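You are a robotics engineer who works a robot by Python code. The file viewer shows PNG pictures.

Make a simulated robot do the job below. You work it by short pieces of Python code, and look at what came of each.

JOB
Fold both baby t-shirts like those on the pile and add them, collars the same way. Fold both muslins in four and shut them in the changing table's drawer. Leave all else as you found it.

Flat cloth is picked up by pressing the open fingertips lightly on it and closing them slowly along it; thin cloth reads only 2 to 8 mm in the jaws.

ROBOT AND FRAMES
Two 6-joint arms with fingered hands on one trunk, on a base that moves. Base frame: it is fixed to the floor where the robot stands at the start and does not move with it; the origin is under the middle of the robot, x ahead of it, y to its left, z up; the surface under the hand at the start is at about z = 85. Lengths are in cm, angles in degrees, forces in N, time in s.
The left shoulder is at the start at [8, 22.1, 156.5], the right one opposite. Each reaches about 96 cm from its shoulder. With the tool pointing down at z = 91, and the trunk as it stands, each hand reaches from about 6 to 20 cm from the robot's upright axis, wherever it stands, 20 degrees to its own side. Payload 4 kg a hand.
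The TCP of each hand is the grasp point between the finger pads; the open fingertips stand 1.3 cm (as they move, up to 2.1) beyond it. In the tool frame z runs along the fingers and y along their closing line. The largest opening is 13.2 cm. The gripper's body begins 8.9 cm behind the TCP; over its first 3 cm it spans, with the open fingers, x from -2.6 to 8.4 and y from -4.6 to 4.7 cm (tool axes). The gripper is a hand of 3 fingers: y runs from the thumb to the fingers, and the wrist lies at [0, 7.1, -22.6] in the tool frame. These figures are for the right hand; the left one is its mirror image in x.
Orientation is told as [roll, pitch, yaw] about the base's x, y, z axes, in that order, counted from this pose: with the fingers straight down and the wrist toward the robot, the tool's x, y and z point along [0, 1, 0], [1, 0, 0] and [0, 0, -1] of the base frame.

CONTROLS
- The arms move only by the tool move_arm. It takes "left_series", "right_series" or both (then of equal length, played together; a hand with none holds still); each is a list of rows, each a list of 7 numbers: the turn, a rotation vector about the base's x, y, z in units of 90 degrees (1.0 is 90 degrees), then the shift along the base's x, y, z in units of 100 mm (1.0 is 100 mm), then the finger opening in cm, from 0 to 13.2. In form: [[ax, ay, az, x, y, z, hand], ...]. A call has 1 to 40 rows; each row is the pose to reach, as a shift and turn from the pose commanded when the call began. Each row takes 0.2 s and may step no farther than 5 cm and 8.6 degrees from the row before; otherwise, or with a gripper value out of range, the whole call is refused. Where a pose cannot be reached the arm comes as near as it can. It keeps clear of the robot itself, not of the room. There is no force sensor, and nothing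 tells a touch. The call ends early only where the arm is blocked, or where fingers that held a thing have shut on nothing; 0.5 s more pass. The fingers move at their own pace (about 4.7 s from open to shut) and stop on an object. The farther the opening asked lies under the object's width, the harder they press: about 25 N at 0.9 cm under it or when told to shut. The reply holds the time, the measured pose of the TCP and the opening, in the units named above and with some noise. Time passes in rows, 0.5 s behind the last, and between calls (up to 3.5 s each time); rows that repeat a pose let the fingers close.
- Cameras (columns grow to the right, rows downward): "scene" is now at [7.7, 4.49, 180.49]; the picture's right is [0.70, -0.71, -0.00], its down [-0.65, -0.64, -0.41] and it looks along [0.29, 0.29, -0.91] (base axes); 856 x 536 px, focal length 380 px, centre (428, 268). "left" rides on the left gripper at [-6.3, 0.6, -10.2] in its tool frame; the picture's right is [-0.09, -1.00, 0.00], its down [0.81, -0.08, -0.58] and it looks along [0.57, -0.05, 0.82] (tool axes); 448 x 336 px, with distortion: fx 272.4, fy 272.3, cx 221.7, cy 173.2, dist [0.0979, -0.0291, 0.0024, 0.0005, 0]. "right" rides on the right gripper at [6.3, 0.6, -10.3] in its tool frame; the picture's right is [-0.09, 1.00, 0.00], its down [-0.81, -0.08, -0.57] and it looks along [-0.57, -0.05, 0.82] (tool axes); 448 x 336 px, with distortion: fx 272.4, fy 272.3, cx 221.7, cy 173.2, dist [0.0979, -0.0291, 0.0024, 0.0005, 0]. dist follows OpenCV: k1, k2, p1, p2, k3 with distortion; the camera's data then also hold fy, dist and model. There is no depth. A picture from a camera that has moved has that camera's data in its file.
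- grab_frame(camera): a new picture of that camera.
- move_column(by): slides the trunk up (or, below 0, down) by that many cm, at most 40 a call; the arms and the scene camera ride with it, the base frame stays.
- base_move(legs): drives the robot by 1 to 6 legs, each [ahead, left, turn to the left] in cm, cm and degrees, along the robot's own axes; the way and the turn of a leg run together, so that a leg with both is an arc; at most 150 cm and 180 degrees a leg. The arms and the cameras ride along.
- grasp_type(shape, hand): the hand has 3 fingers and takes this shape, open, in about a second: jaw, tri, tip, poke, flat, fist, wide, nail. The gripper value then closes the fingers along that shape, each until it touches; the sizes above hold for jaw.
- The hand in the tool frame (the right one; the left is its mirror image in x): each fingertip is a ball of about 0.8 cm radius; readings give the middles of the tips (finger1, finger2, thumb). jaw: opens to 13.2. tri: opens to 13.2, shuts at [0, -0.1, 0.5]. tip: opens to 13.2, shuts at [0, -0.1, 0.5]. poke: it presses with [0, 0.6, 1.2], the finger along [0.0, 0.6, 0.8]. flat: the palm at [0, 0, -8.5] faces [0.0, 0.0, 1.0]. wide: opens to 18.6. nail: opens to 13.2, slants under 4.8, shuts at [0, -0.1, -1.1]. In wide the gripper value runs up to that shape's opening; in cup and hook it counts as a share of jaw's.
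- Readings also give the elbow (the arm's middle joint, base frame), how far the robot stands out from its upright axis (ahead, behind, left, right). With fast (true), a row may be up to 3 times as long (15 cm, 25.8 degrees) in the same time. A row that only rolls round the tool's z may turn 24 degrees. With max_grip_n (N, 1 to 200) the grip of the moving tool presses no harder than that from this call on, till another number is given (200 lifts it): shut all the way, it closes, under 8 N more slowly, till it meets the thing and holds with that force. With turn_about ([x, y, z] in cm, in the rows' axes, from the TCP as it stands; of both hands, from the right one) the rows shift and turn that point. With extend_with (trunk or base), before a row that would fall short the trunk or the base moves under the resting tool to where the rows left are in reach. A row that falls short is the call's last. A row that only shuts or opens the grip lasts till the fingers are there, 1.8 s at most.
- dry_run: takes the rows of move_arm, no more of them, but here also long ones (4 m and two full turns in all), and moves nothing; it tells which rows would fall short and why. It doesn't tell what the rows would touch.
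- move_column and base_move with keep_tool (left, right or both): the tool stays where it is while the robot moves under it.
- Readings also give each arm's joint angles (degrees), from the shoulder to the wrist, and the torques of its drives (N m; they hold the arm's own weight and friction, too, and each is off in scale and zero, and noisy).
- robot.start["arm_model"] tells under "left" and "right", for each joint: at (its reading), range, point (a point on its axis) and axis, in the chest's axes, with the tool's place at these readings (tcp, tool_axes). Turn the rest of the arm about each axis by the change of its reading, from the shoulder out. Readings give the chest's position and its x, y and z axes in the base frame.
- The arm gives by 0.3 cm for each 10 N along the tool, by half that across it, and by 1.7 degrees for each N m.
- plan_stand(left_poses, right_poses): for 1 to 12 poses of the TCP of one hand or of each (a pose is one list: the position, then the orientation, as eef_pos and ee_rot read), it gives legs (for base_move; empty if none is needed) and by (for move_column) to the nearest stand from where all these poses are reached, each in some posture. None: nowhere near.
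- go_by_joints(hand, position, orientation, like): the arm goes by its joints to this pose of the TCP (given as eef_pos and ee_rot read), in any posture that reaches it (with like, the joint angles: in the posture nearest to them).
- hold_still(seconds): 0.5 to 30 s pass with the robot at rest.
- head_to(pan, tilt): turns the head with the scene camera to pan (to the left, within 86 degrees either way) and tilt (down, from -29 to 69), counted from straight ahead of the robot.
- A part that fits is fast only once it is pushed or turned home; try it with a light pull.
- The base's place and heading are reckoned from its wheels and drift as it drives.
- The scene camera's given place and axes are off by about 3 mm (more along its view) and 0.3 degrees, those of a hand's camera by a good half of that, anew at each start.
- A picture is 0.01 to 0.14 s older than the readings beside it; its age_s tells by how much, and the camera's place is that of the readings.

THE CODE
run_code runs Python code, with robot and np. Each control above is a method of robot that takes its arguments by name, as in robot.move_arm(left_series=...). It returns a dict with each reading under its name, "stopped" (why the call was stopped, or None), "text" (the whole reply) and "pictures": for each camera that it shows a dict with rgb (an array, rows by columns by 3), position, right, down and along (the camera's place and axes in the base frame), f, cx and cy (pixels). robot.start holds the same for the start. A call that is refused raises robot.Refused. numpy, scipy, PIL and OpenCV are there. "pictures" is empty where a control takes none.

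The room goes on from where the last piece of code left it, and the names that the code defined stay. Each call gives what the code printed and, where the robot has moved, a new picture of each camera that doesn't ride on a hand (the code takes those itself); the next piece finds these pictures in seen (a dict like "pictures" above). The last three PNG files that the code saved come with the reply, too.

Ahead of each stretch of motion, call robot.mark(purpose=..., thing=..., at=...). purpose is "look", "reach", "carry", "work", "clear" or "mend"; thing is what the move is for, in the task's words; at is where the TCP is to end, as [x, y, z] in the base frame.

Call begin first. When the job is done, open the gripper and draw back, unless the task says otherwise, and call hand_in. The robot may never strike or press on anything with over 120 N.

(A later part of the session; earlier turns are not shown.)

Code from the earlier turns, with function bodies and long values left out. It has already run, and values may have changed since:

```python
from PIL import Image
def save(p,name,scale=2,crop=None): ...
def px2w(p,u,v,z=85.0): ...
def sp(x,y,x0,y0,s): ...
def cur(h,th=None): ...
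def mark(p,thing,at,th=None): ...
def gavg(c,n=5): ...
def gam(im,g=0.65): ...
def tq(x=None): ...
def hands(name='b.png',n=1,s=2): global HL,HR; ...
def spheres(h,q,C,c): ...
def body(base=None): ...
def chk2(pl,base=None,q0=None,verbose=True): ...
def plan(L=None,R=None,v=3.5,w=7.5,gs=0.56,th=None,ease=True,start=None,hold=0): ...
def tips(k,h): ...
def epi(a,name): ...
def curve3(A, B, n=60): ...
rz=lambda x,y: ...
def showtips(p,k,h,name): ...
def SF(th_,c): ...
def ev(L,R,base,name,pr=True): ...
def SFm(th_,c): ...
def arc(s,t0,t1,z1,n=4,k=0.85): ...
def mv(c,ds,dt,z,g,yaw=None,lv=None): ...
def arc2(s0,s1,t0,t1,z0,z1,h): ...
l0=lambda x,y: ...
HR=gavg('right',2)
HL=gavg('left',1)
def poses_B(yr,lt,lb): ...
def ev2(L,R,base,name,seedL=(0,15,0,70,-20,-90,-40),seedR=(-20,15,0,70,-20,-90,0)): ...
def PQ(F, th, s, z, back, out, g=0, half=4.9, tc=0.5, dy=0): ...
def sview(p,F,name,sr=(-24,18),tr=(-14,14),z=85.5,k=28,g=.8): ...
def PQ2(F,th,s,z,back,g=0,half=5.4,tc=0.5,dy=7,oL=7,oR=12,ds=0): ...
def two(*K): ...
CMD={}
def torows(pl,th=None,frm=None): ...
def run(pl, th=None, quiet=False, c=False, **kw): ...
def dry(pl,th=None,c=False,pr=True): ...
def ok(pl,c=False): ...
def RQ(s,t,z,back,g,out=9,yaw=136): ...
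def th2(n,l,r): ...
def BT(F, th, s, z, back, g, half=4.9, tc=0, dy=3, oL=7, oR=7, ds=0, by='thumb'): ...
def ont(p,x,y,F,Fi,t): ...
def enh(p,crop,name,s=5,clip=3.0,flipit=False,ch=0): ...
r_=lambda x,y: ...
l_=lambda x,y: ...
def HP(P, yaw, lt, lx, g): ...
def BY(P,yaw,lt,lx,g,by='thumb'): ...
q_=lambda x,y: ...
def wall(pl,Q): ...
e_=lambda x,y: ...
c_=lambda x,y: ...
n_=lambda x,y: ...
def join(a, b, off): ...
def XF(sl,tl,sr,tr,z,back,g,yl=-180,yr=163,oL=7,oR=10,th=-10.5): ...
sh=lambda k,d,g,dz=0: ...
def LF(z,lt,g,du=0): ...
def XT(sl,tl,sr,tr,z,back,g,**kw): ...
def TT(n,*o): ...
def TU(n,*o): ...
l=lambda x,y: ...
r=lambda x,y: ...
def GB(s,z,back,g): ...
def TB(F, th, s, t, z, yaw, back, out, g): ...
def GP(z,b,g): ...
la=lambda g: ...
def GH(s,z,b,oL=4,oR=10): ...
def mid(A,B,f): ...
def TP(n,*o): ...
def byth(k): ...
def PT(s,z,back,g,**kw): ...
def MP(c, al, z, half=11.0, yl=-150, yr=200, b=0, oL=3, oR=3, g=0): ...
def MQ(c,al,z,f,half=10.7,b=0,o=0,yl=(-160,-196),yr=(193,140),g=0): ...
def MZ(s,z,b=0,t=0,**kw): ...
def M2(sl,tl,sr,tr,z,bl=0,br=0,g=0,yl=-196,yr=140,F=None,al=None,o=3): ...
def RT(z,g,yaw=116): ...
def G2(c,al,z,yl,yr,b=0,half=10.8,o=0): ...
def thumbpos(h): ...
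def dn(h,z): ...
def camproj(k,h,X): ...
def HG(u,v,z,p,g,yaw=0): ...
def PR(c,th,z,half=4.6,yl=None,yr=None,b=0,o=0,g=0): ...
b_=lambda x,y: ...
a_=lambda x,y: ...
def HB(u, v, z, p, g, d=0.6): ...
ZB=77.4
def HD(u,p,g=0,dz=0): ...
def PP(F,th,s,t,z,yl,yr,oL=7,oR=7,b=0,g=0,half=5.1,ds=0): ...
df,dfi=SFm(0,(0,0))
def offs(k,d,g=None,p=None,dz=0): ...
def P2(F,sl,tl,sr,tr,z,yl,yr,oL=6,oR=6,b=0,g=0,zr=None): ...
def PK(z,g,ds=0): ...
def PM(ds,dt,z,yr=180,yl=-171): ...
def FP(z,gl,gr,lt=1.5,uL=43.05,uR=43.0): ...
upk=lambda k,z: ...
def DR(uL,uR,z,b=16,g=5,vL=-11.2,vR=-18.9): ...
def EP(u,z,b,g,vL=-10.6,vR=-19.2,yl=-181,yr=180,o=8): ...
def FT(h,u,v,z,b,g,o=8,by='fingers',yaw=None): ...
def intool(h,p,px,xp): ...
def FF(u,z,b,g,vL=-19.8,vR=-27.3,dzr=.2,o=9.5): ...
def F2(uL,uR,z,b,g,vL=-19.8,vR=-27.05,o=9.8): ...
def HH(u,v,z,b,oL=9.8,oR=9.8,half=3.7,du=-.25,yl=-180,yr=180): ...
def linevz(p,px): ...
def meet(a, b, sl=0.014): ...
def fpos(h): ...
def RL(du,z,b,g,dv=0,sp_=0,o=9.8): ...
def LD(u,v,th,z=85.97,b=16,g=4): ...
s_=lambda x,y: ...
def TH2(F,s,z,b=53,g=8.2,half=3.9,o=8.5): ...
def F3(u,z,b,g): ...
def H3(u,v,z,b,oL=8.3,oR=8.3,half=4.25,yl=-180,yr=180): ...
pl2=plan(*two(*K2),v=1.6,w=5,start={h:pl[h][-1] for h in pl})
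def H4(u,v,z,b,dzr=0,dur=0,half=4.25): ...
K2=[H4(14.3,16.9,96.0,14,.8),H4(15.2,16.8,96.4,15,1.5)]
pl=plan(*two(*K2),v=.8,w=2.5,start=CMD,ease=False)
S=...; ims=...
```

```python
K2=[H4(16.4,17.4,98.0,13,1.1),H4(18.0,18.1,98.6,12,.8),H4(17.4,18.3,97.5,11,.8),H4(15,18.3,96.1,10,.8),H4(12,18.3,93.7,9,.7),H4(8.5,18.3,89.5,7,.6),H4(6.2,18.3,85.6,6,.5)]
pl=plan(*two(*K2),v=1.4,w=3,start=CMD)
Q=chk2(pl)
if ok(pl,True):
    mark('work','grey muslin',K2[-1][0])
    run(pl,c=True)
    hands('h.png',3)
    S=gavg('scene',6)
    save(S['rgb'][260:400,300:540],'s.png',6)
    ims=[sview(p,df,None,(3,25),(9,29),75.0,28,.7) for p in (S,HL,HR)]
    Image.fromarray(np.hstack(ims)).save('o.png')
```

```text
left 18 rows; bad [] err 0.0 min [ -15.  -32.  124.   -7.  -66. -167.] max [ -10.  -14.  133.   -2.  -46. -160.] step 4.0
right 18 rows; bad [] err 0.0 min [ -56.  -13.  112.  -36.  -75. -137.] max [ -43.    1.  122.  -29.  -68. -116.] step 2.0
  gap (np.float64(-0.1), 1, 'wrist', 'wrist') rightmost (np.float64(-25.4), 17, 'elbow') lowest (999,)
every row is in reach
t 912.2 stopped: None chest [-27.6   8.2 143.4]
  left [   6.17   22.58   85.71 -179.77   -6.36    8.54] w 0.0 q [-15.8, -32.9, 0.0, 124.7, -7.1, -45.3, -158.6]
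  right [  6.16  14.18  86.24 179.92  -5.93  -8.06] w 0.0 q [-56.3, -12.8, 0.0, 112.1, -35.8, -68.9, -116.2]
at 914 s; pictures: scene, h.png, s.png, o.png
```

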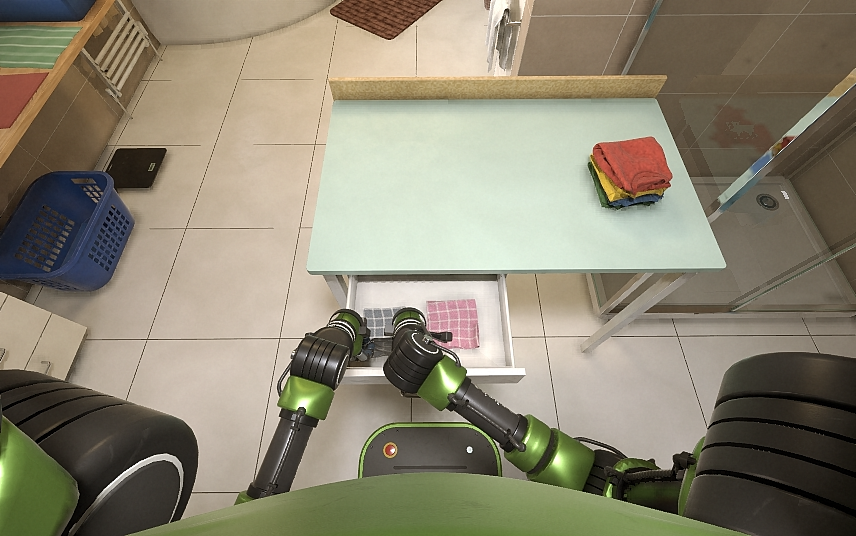

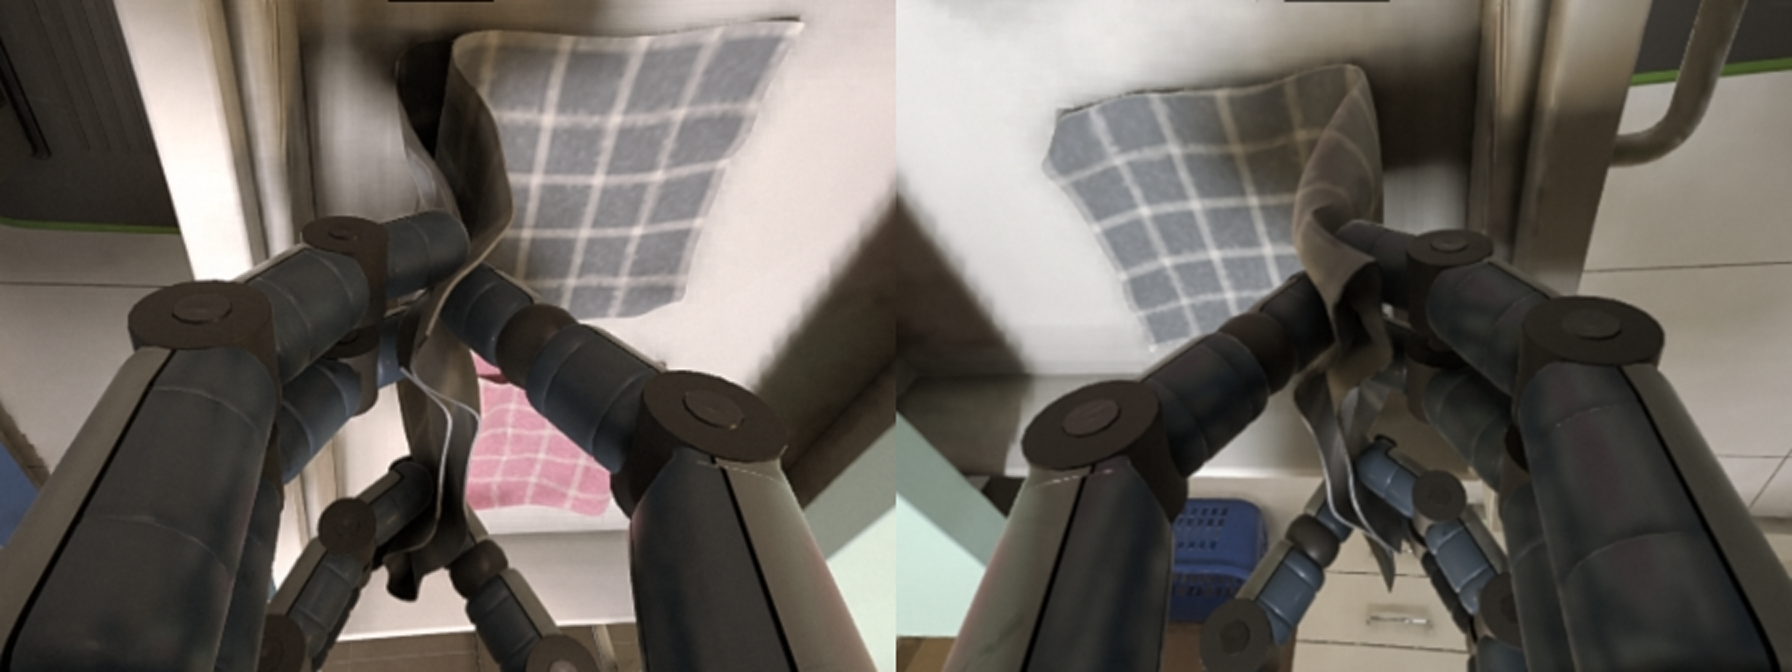

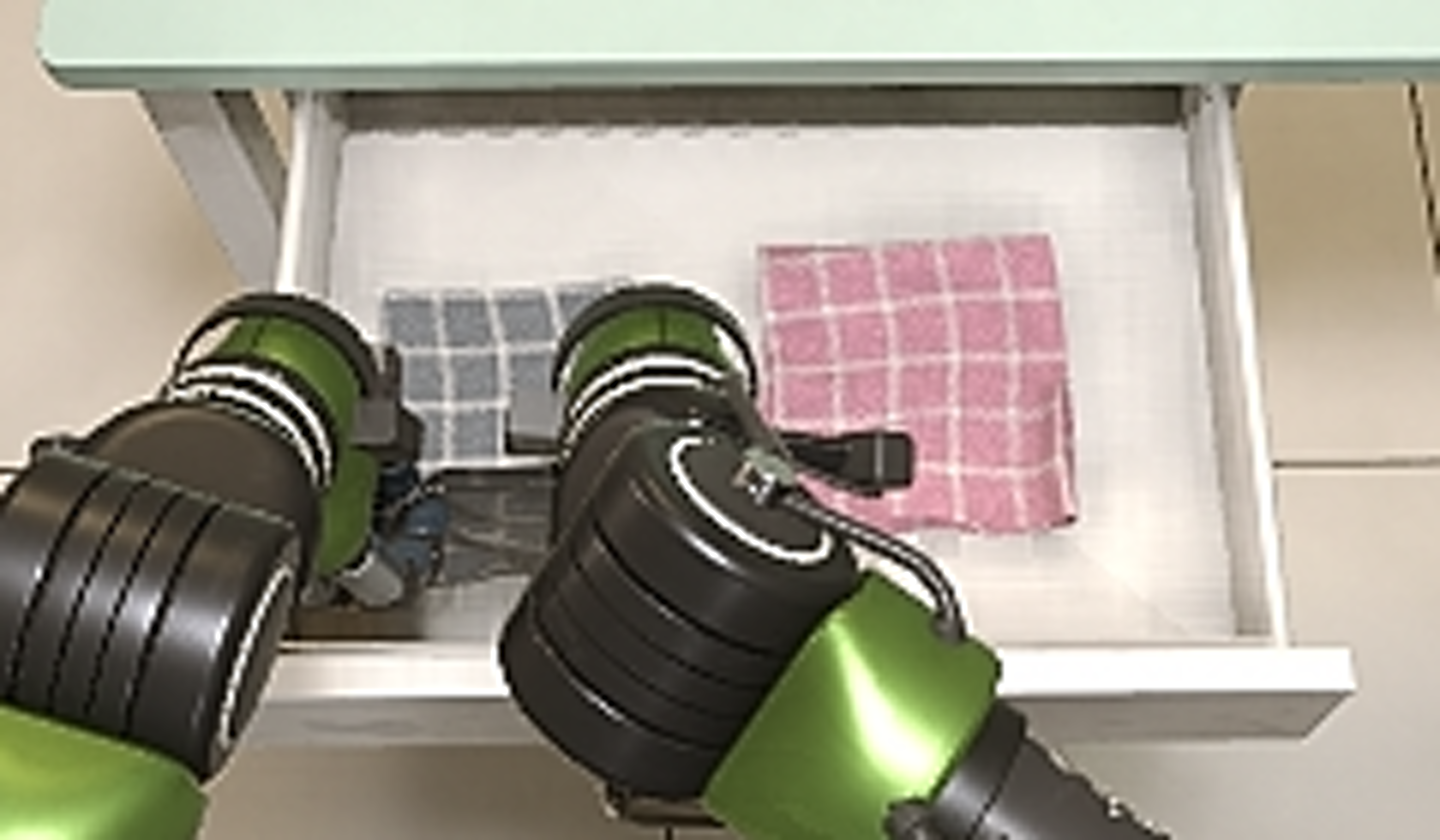

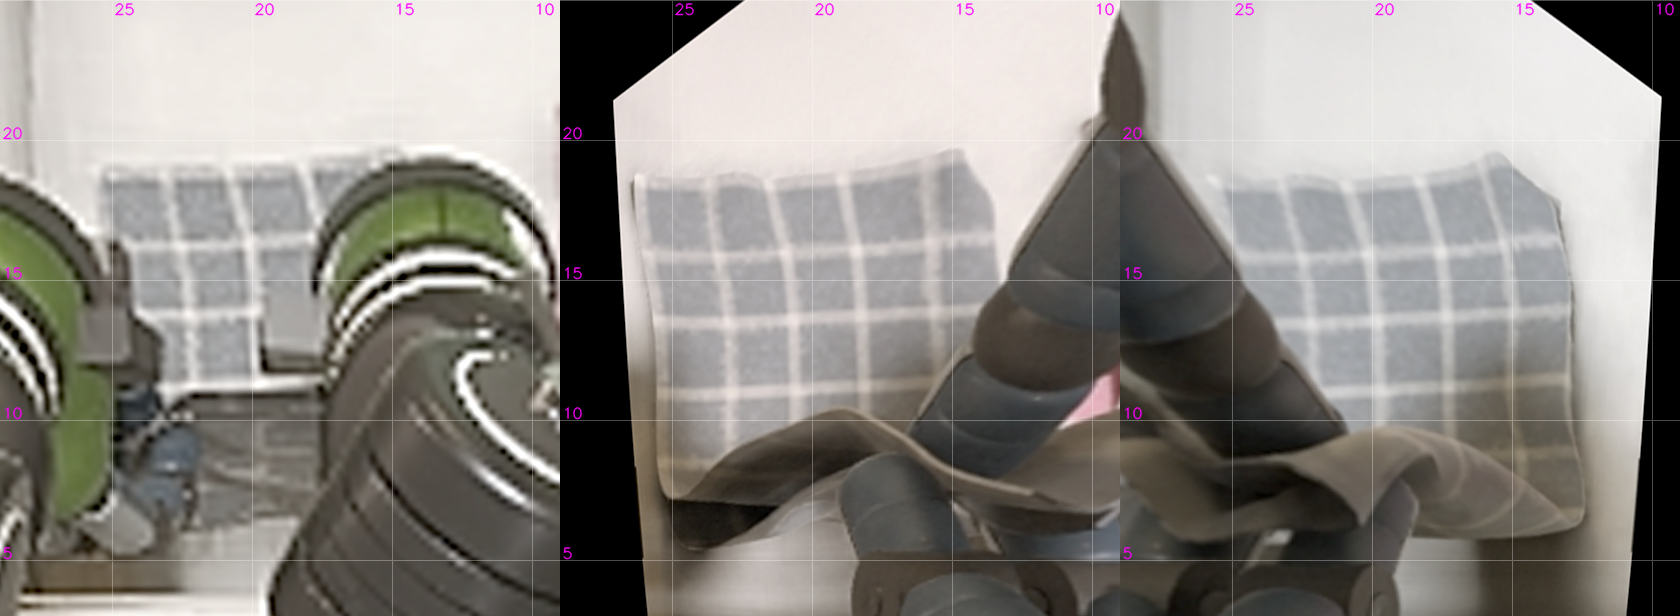

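```python
K2=[H4(9.5,18.7,84.4,7,.3,.1),H4(12.6,19.1,82.0,8,.2,.2),H4(14.6,19.4,79.3,9,.1,.3),H4(15.3,19.5,77.4,10,0,.4)]
pl=plan(*two(*K2),v=1.4,w=3,start=CMD)
Q=chk2(pl)
if ok(pl,True):
    mark('work','grey muslin',K2[-1][0])
    run(pl,c=True)
    hands('h.png',3)
    S=gavg('scene',6)
    save(S['rgb'][260:400,300:540],'s.png',6)
    ims=[sview(p,df,None,(3,25),(9,29),75.0,28,.7) for p in (S,HL,HR)]
    Image.fromarray(np.hstack(ims)).save('o.png')
```

```text
left 12 rows; bad [] err 0.0 min [ -14.  -31.  101.   -6.  -46. -169.] max [  -8.  -19.  123.    0.  -31. -161.] step 3.0
right 12 rows; bad [] err 0.0 min [ -55.  -12.   86.  -41.  -67. -118.] max [ -46.   -2.  111.  -35.  -48. -112.] step 3.0
  gap (np.float64(0.7), 5, 'wrist', 'wrist') rightmost (np.float64(-25.1), 0, 'elbow') lowest (999,)
every row is in reach
t 916.7 stopped: None chest [-27.6   8.2 143.4]
  left [  15.34   23.77   77.46 -179.75   -9.88    8.57] w 0.0 q [-8.4, -19.2, 0.0, 101.4, -0.4, -31.6, -168.4]
  right [ 15.73  15.4   77.5  180.22  -9.9   -8.26] w 0.0 q [-46.4, -2.7, 0.0, 86.6, -40.6, -48.5, -112.3]
at 919 s; pictures: scene, h.png, s.png, o.png
```

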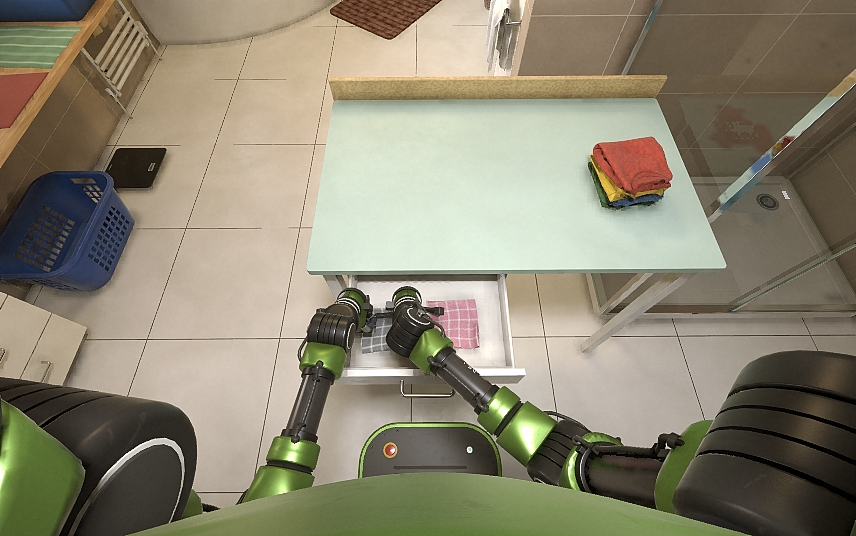

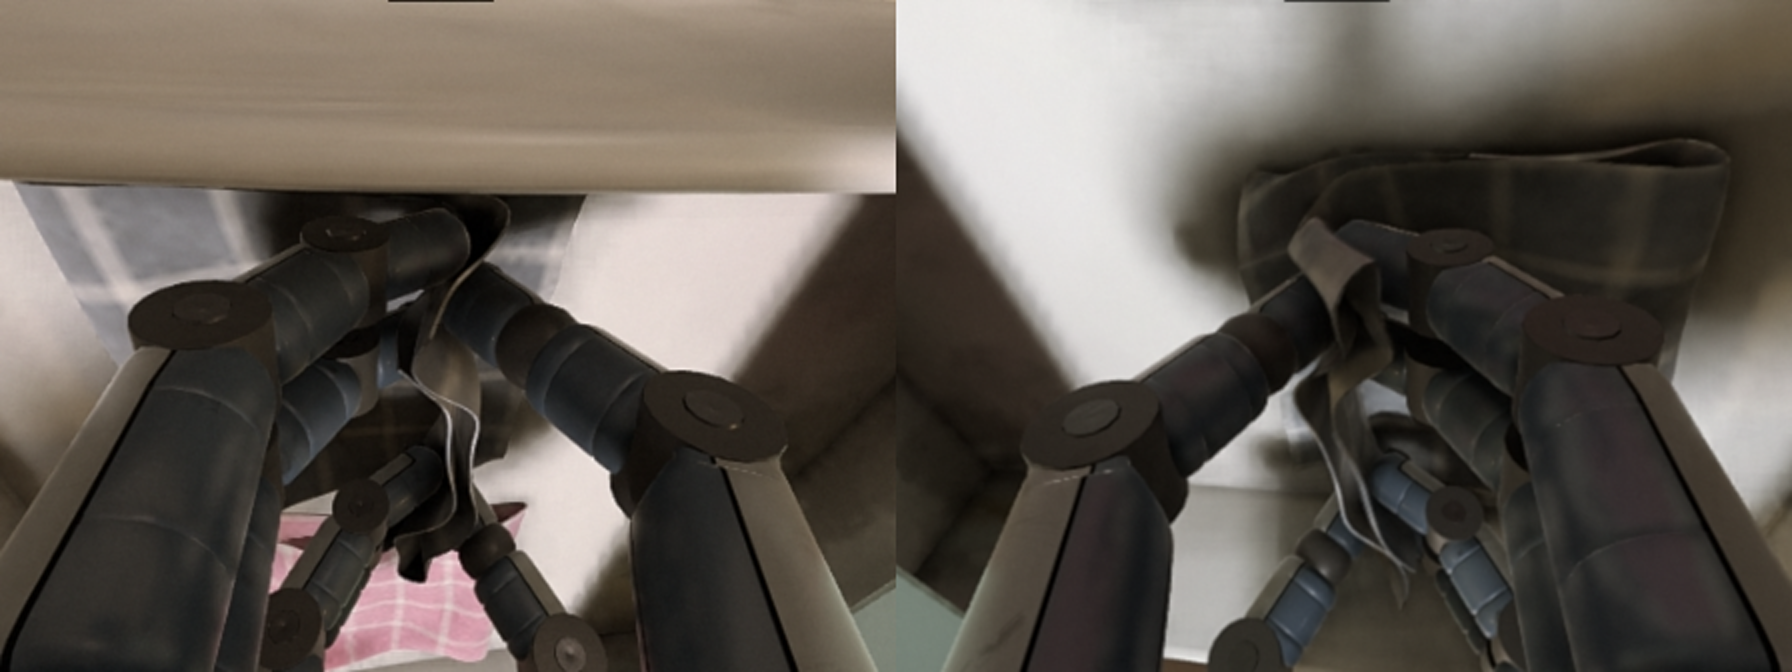

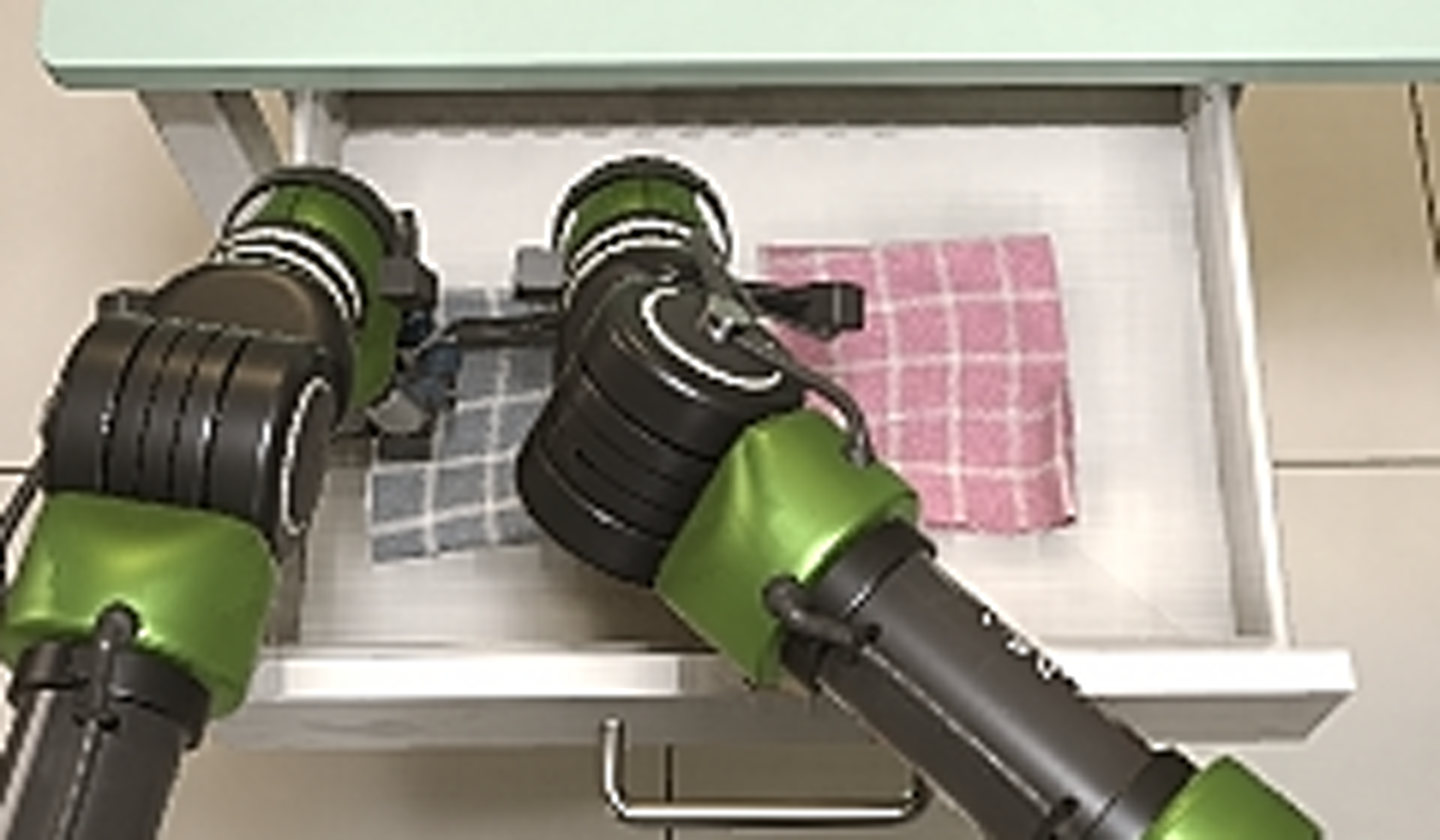

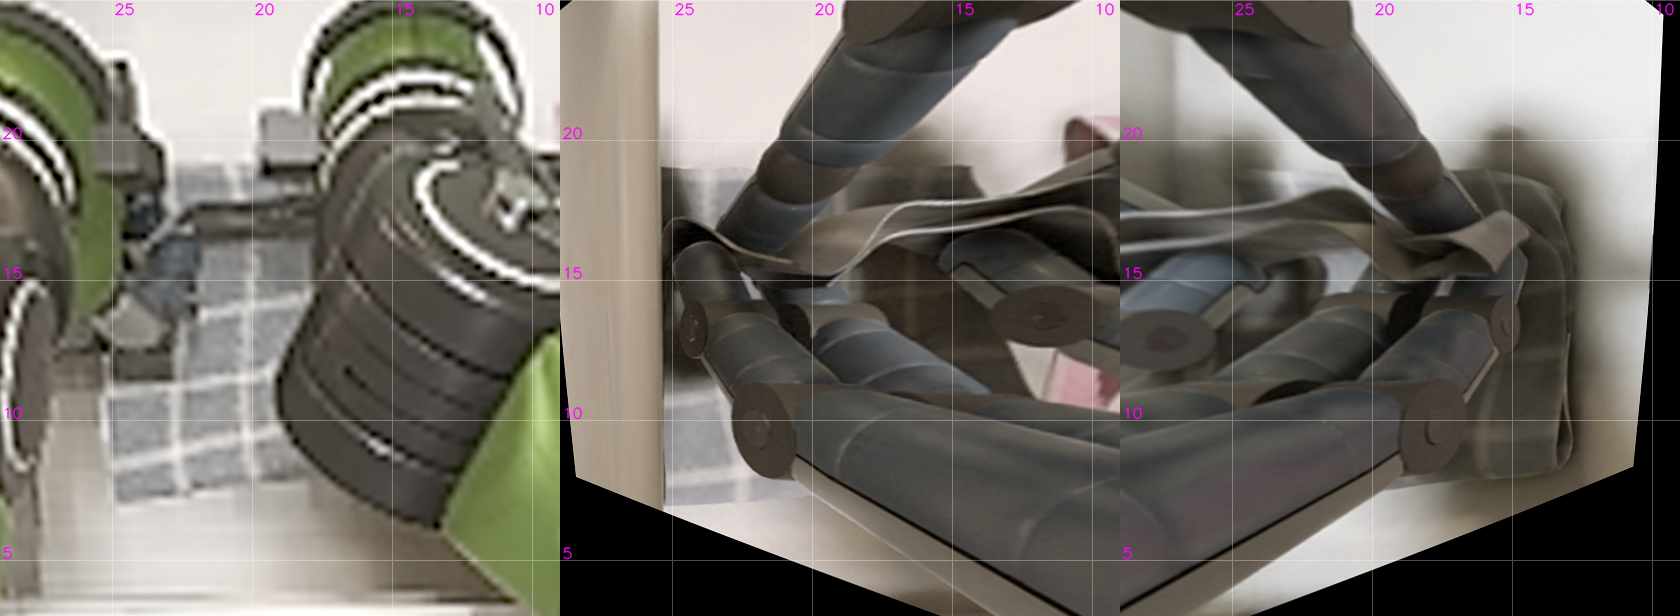

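```python
fl_=fpos('left'); fr_=fpos('right'); print(fl_,fr_)
def RG(du,z,b,g,dv=0,o=8.3): return (FT('left',fl_[0]+du,fl_[1]+dv,z,b,g,o),FT('right',fr_[0]+du,fr_[1]+dv,z,b,g,o))
z0=fl_[2]
K=[RG(0,z0,12,1.2),RG(0,z0,14,2.6),RG(.3,z0+1.5,15,3.0),RG(.4,z0+4,15,3.0,-.3),RG(-.5,z0+8,14,3.0,-1.0),RG(-2,z0+13,13,3.0,-2)]
for k in K: print(np.round(k[1],1))
pl=plan(*two(*K),v=1.3,w=2.5,gs=.45,start=CMD)
Q=chk2(pl)
print(ok(pl,True))
```

```text
[14.6  23.7  76.85] [15.05 15.5  76.85]
[ 16.3  15.4  77.6 180.  -12.   -8.3   1.2]
[ 17.   15.4  77.8 180.  -14.   -8.3   2.6]
[ 17.4  15.4  79.4 180.  -15.   -8.3   3. ]
[ 17.5  15.1  81.9 180.  -15.   -8.3   3. ]
[ 16.7  14.4  85.9 180.  -14.   -8.3   3. ]
[ 15.2  13.4  90.8 180.  -13.   -8.3   3. ]
left 18 rows; bad [] err 0.0 min [ -13.  -22.  100.   -6.  -49. -169.] max [  -8.  -19.  125.    0.  -27. -162.] step 2.0
right 18 rows; bad [] err 0.0 min [ -47.   -7.   85.  -47.  -64. -127.] max [ -46.   -2.  112.  -35.  -47. -108.] step 3.0
  gap (np.float64(0.2), 17, 'wrist', 'wrist') rightmost (np.float64(-22.5), 17, 'elbow') lowest (999,)
every row is in reach
True
at 920 s; pictures: scene
```

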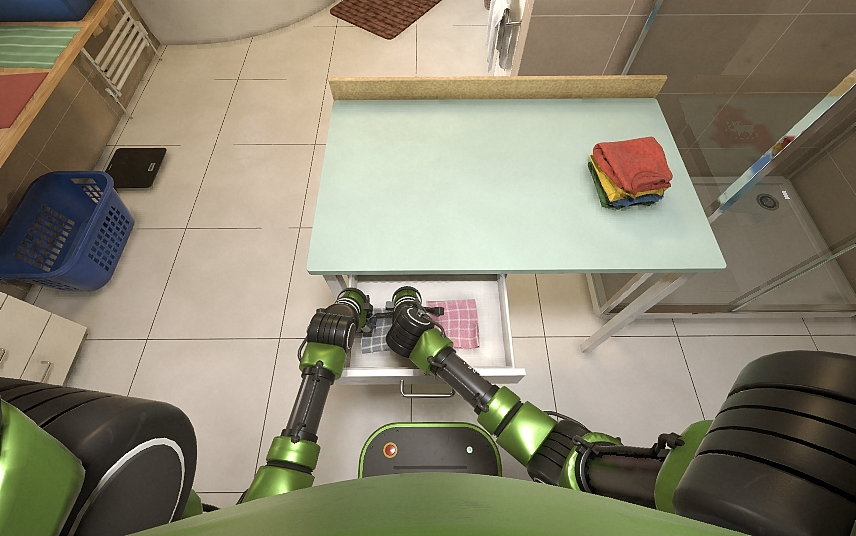

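```python
K=[RG(0,z0,12,1.2),RG(-.1,z0,14,2.6),RG(.1,z0+1.5,15,2.8),RG(.1,z0+4,15,2.8,-.3),RG(-.8,z0+7.5,14,2.8,-.8)]
pl=plan(*two(*K),v=1.3,w=2.5,gs=.45,start=CMD)
mark('clear','grey muslin',K[-1][0])
run(pl,c=True)
hands('h.png',3)
S=gavg('scene',6)
save(S['rgb'][260:400,300:540],'s.png',6)
ims=[sview(p,df,None,(3,25),(9,29),75.5,28,.7) for p in (S,HL,HR)]
Image.fromarray(np.hstack(ims)).save('o.png')
```

```text
t 923.5 stopped: None chest [-27.6   8.2 143.4]
  left [  15.84   23.1    85.37 -180.04  -13.94    8.34] w 2.88 q [-10.5, -22.1, 0.0, 115.4, -3.9, -38.8, -165.1]
  right [ 16.29  14.69  85.4  180.04 -13.84  -8.44] w 2.77 q [-46.6, -5.6, 0.0, 101.5, -39.2, -56.0, -119.1]
at 924 s; pictures: scene, h.png, s.png, o.png
```

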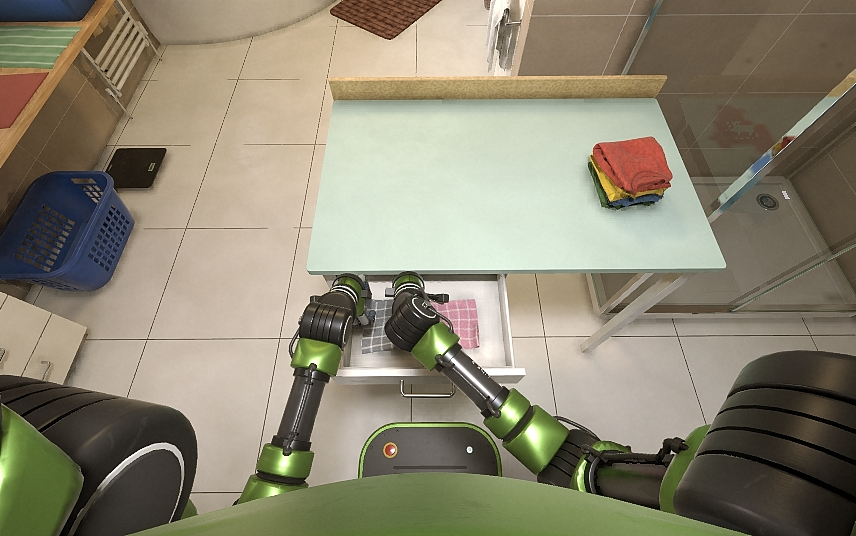

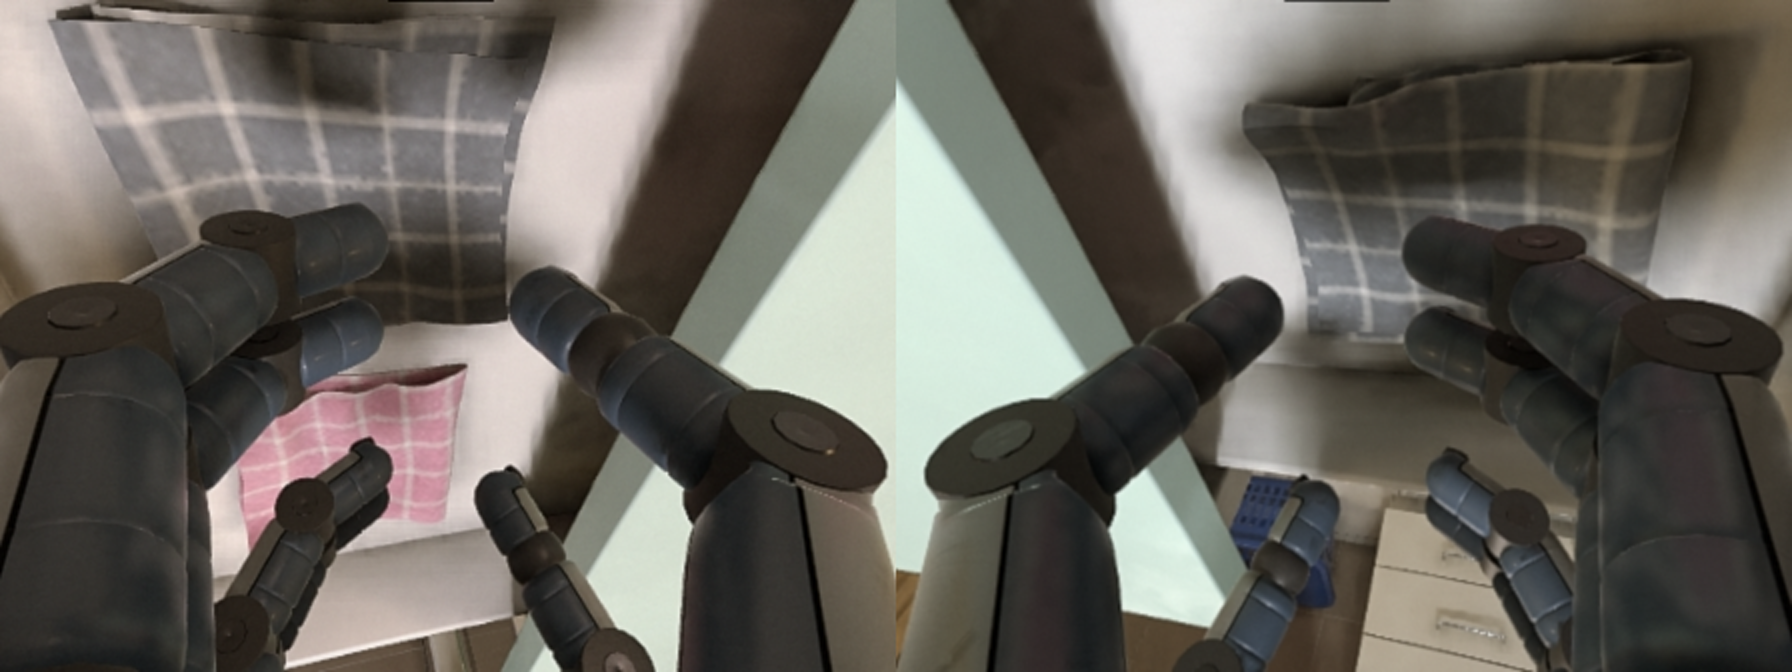

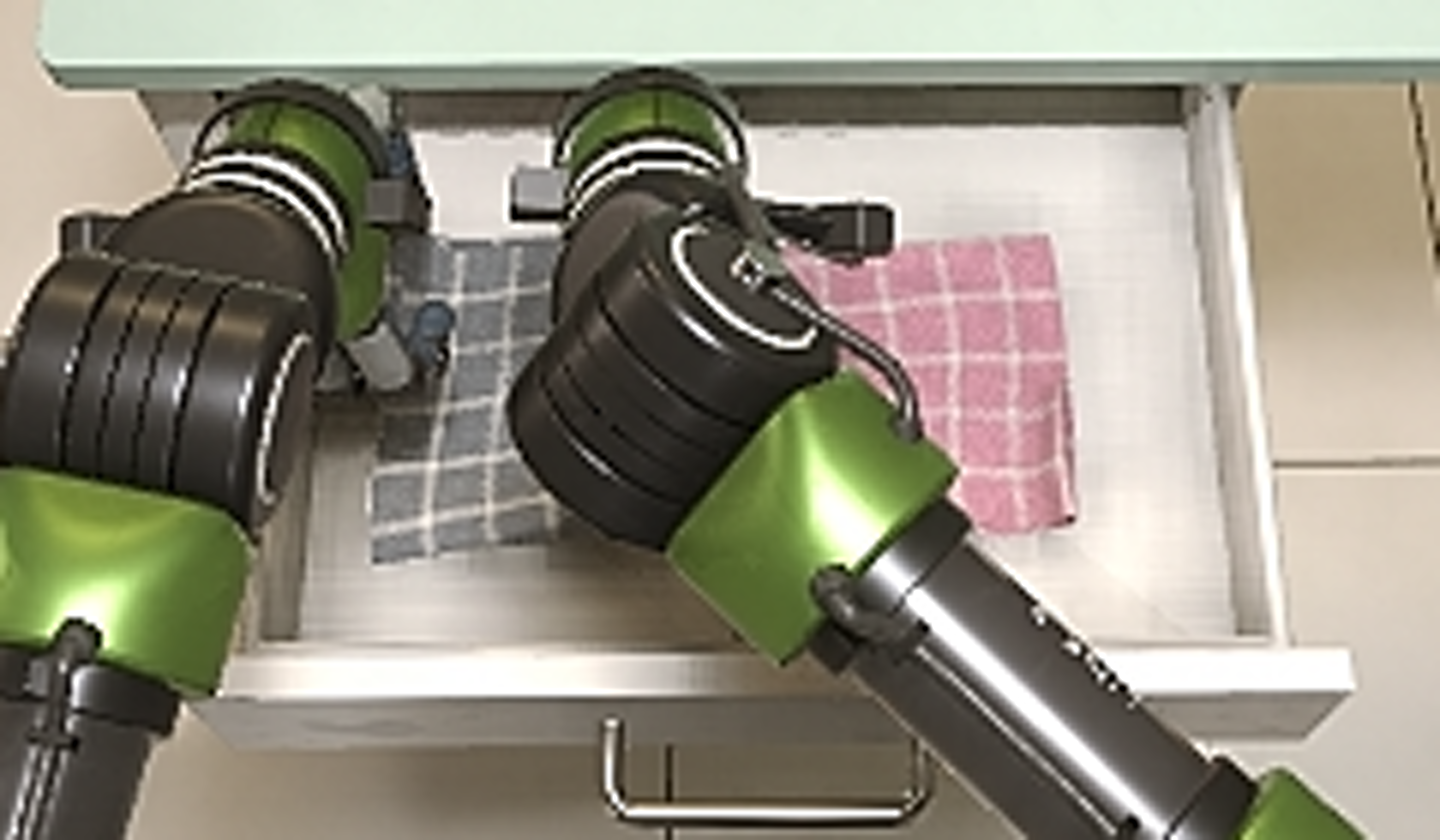

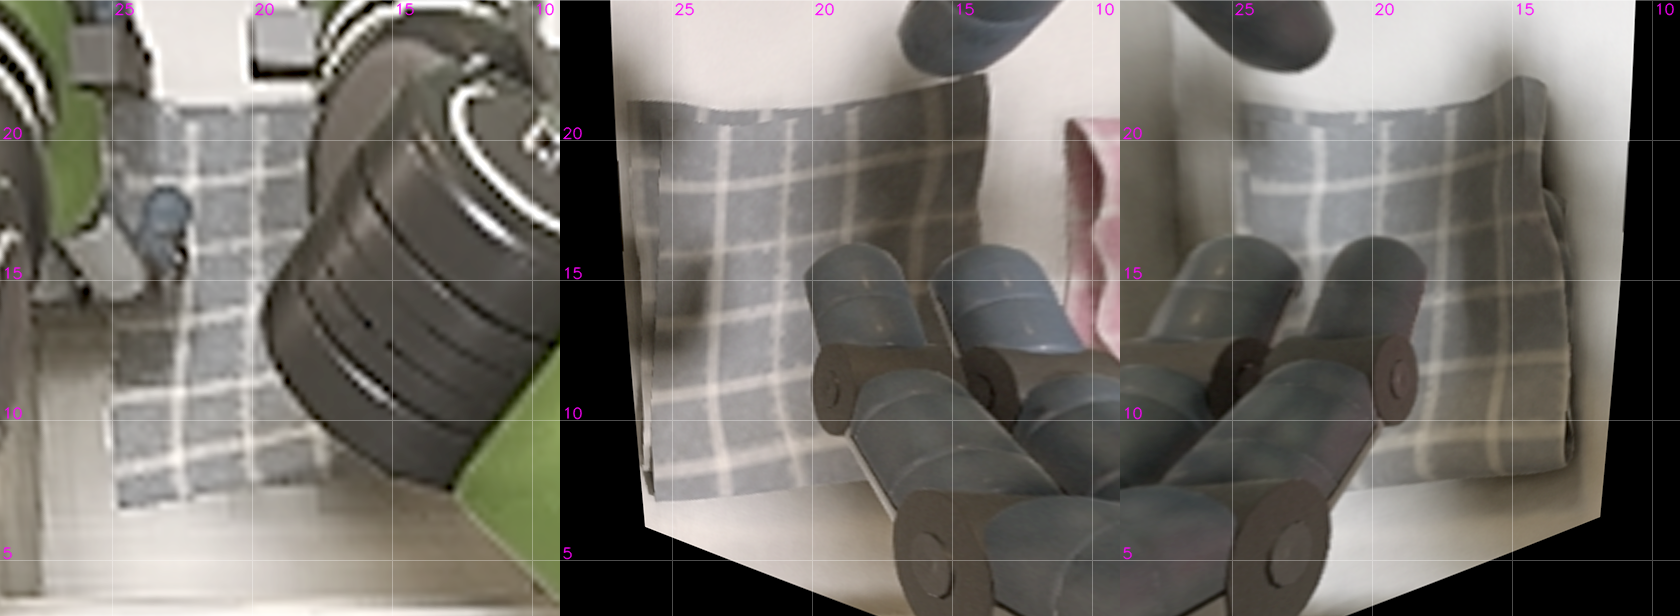

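```python
print([px2w(S,*sp(x,y,300,260,6),77.4).round(1) for x,y in((635,812),(900,812))], ZB)
print(CMD)
L0=list(CMD['left']); R0=list(CMD['right'])
KL=[[14.5,25,91,-176,-13,8,3.5],[12,32,97,-165,-12,6,5],[10,40,100,-150,-10,4,6.5],[10,43,100,-145,-10,3,7],[10,43.5,100,-145,-10,3,7]]
KR=[[14,13,89,174,-12,-7,2.2],[6,9,90.5,145,-10,-4,1],[-4,6.3,87.5,108,-8,-1,0],[-7.6,5.7,82,93,-8,0,0],[-7.5,5.7,76.2,90.85,-8,0,0]]
pl=plan(KL,KR,v=3.2,w=7.5,start=CMD)
Q=chk2(pl); print(Q['right'][-1].round(),Q['left'][-1].round())
print(dry(pl,c=True)['text'])
def PU(u,z=76.2): return [u,5.7+(u+7.5)*.0148,z,90.85,-8,0,0]
pl2=plan(None,[PU(-5),PU(20.2)],v=1.8,start={'right':KR[-1]})
Q2=chk2(pl2,q0={h:Q[h][-1] for h in Q})
print(tips(PU(20.2),'right'))
```

```text
[array([-3.2, 13.5, 77.4]), array([-3.1,  3.4, 77.4])] 77.4
{'left': array([  15.81422827,   23.01013609,   85.36032396, -180.        ,  -14.        ,    8.3       ,    2.8       ]), 'right': array([ 16.26422827,  14.58986391,  85.36032396, 180.        , -14.        ,  -8.3       ,   2.8       ])}
Traceback (most recent call last):
  File "code409", line 7, in <module>
    Q=chk2(pl); print(Q['right'][-1].round(),Q['left'][-1].round())
  File "code60", line 26, in chk2
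    P,R=pose(k); q,e=ik(h,C.T@(P-c),C.T@R,q,150); qs.append(q); es.append(e)
        ~~~~^^^
  File "code6", line 9, in pose
    R=Rz(th)@Rot.from_rotvec(np.radians([-v[5],v[4],0])).as_matrix()@Rz(v[3])@R0
      ~~~~~~~~~~~~~~~~~~~~~~~~~~~~~~~~~~~~~~~~~~~~~~~~~~~~~~~~~~~~~~~~~~~~~~~^~~
ValueError: matmul: Input operand 1 has a mismatch in its core dimension 0, with gufunc signature (n?,k),(k,m?)->(n?,m?) (size 7 is different from 3)
at 924 s; pictures: none, as the robot has not moved
```

```python
R0=np.array([[0,1,0],[1,0,0],[0,0,-1]],float)
import types
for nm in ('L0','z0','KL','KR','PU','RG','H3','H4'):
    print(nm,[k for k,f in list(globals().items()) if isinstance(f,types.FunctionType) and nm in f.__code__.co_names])
print(np.round(cur('left'),2),np.round(cur('right'),2))
pl=plan(KL,KR,v=3.2,w=7.5,start=CMD)
Q=chk2(pl); print(Q['right'][0].round(),Q['left'][0].round(),Q['right'][-1].round(),Q['left'][-1].round())
print(dry(pl,c=True)['text'])
def PU(u,z=76.2): return [u,5.7+(u+7.5)*.0148,z,90.85,-8,0,0]
pl2=plan(None,[PU(-5),PU(20.2)],v=1.8,start={'right':KR[-1]})
Q2=chk2(pl2,q0={h:Q[h][-1] for h in Q})
print(tips(PU(20.2),'right'))
print(np.round(pl['right'],1))
```

```text
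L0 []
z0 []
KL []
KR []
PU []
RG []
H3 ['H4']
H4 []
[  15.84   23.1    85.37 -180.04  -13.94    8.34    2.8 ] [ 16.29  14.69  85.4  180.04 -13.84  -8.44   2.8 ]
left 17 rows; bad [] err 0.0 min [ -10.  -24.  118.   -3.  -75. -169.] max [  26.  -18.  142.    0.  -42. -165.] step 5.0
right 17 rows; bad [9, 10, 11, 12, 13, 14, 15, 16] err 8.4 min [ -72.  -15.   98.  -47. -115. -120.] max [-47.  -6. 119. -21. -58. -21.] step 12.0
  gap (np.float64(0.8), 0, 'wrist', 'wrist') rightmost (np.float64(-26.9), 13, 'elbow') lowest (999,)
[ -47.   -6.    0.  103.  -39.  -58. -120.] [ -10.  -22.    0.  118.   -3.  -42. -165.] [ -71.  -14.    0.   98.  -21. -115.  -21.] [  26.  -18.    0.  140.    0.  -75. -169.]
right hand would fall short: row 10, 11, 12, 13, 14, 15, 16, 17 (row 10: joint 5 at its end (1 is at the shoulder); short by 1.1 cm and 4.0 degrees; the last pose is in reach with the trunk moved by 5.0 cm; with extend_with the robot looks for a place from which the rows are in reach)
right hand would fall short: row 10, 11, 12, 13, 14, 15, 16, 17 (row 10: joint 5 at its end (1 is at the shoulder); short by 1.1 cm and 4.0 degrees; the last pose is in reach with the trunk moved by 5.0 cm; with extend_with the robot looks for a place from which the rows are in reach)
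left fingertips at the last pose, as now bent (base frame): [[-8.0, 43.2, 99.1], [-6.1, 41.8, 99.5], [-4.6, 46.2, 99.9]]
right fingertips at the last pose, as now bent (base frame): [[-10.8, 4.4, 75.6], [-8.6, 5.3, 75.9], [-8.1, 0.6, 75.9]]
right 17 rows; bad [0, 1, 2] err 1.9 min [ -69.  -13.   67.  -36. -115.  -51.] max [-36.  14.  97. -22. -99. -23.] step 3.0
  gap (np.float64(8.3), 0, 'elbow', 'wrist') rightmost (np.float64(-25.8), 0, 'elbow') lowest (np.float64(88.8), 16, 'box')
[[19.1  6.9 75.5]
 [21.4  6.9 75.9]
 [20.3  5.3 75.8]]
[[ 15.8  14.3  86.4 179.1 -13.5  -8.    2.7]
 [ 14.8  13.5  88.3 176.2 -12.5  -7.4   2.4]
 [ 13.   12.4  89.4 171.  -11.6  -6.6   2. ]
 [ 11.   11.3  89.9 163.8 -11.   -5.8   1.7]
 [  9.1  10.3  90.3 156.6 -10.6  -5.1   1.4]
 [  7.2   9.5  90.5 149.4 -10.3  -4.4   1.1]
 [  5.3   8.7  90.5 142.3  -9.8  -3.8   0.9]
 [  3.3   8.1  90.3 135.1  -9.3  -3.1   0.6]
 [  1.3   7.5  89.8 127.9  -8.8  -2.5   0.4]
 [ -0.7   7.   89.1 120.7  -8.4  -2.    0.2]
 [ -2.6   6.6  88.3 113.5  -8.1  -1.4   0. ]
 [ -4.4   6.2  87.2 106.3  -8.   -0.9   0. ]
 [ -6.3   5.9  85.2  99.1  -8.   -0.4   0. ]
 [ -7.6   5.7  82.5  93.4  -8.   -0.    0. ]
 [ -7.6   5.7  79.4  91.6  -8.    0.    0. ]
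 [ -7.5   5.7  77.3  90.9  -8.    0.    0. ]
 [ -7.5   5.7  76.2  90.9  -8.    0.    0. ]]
at 924 s; pictures: scene
```

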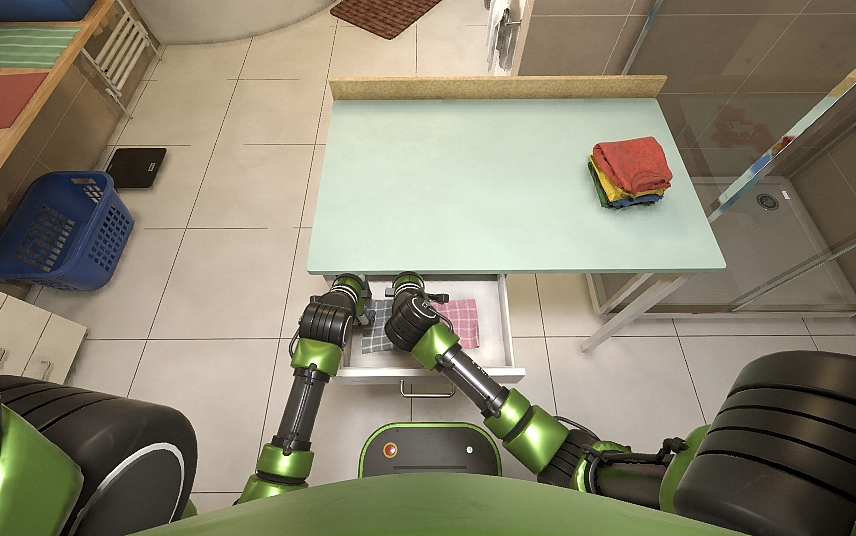

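```python
KL=[[14.5,25,91,-174,-13,8,3.5],[12,31,97,-160,-12,6,5],[10,38,100,-140,-10,4,6.5],[10,41,100,-130,-10,3,7],[10,41.5,100,-128,-10,3,7]]
def PU(u,z=76.2): return [u,6.2+(u+7.5)*.0148,z,90.85,-8,-18,0]
KR=[[14,13,89,174,-12,-10,2.2],[6,9,90.5,145,-10,-14,1],[-4,6.6,87.5,108,-8,-18,0],[-7.6,6.2,82,93,-8,-18,0],PU(-7.5)]
pl=plan(KL,KR,v=3.2,w=7.5,start=CMD)
Q=chk2(pl); print(Q['right'][-1].round(),Q['left'][-1].round())
print(dry(pl,c=True)['text'])
pl2=plan(None,[PU(-5),PU(20.2)],v=1.8,start={'right':KR[-1]})
Q2=chk2(pl2,q0={h:Q[h][-1] for h in Q})
print(tips(PU(20.2),'right'))
C_,c_=body(None)
for q in (Q['right'][-1],Q2['right'][-1]):
    X,r_,nn=spheres('right',q,C_,c_)
    print([(n,np.round(x,1).tolist()) for x,n in zip(X,nn) if n in('wrist','cam','box','palm','elbow')])
```

```text
left 17 rows; bad [] err 0.0 min [ -10.  -24.  118.  -17.  -81. -165.] max [  17.  -18.  142.   -4.  -42. -146.] step 6.0
right 17 rows; bad [] err 0.0 min [ -66.  -25.  103.  -40. -111. -120.] max [-46.  -6. 126. -16. -58. -22.] step 11.0
  gap (np.float64(1.0), 0, 'wrist', 'wrist') rightmost (np.float64(-32.8), 13, 'elbow') lowest (999,)
[ -66.  -24.    0.  107.  -16. -100.  -22.] [  17.  -18.    0.  140.  -17.  -81. -146.]
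every row is in reach
every row is in reach
left fingertips at the last pose, as now bent (base frame): [[-6.9, 40.7, 99.2], [-4.6, 40.0, 99.6], [-4.5, 44.6, 99.8]]
right fingertips at the last pose, as now bent (base frame): [[-11.1, 4.9, 76.3], [-8.8, 5.7, 76.6], [-8.3, 1.4, 75.2]]
right 17 rows; bad [] err 0.0 min [ -63.  -23.   78.  -23. -100.  -58.] max [-29.   7. 106. -16. -89. -24.] step 4.0
  gap (np.float64(13.2), 0, 'elbow', 'wrist') rightmost (np.float64(-31.5), 0, 'elbow') lowest (np.float64(88.2), 16, 'box')
[[19.1  7.5 75.8]
 [21.4  7.5 76.1]
 [20.3  6.  75.6]]
[('elbow', [-27.2, -23.4, 107.5]), ('elbow', [-21.7, -25.9, 107.5]), ('wrist', [-13.1, 6.9, 98.9]), ('wrist', [-10.8, 6.0, 99.6]), ('wrist', [-8.6, 5.1, 100.3]), ('palm', [-9.1, 2.7, 87.0]), ('cam', [-15.3, 3.3, 86.1]), ('box', [-5.5, 1.9, 89.9])]
[('elbow', [-14.0, -7.4, 106.6]), ('elbow', [-11.1, -12.7, 106.6]), ('wrist', [15.7, 8.3, 98.6]), ('wrist', [16.9, 6.4, 99.6]), ('wrist', [18.1, 4.4, 100.6]), ('palm', [18.6, 3.1, 87.0]), ('cam', [12.4, 3.7, 86.1]), ('box', [22.2, 2.3, 90.0])]
at 924 s; pictures: scene
```

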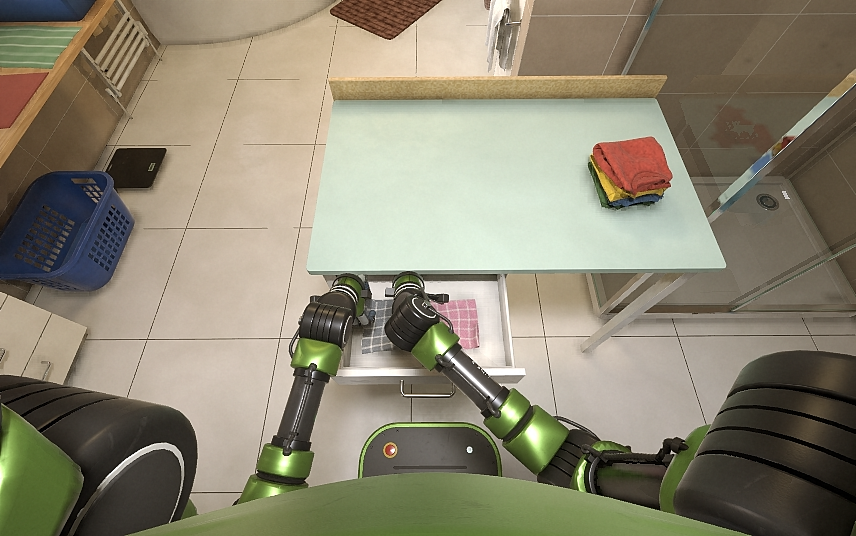

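```python
mark('reach',"changing table's drawer",KR[-1])
run(pl,c=True)
hands('h.png',3)
S=gavg('scene',6)
save(S['rgb'][260:440,300:540],'s.png',6)
im=sview(S,df,'o.png',(-8,26),(-14,32),75.5,28,.9)
tq()
```

```text
t 927.4 stopped: None chest [-27.6   8.2 143.4]
  left [  10.06   41.59  100.12 -127.73   -9.98    2.77] w 6.88 q [16.7, -18.1, 0.0, 140.9, -17.4, -81.1, -145.4]
  right [ -7.48   6.27  76.32  91.04  -8.09 -18.02] w 0.0 q [-66.2, -24.1, 0.0, 107.2, -15.9, -100.5, -21.9]
    left tq [-0.1, 2.48, 0.64, 9.45, -0.29, 0.71, 0.01] tips [[-1.18, 4.31, 0.5], [1.09, 4.33, 0.46], [-0.04, -4.34, 0.45]]
    right tq [0.76, 0.42, 0.16, 7.11, -0.31, -0.17, -0.03] tips [[1.15, 0.39, 0.54], [-1.13, 0.46, 0.57], [0.0, -0.4, 0.28]]
at 927 s; pictures: scene, h.png, s.png, o.png
```

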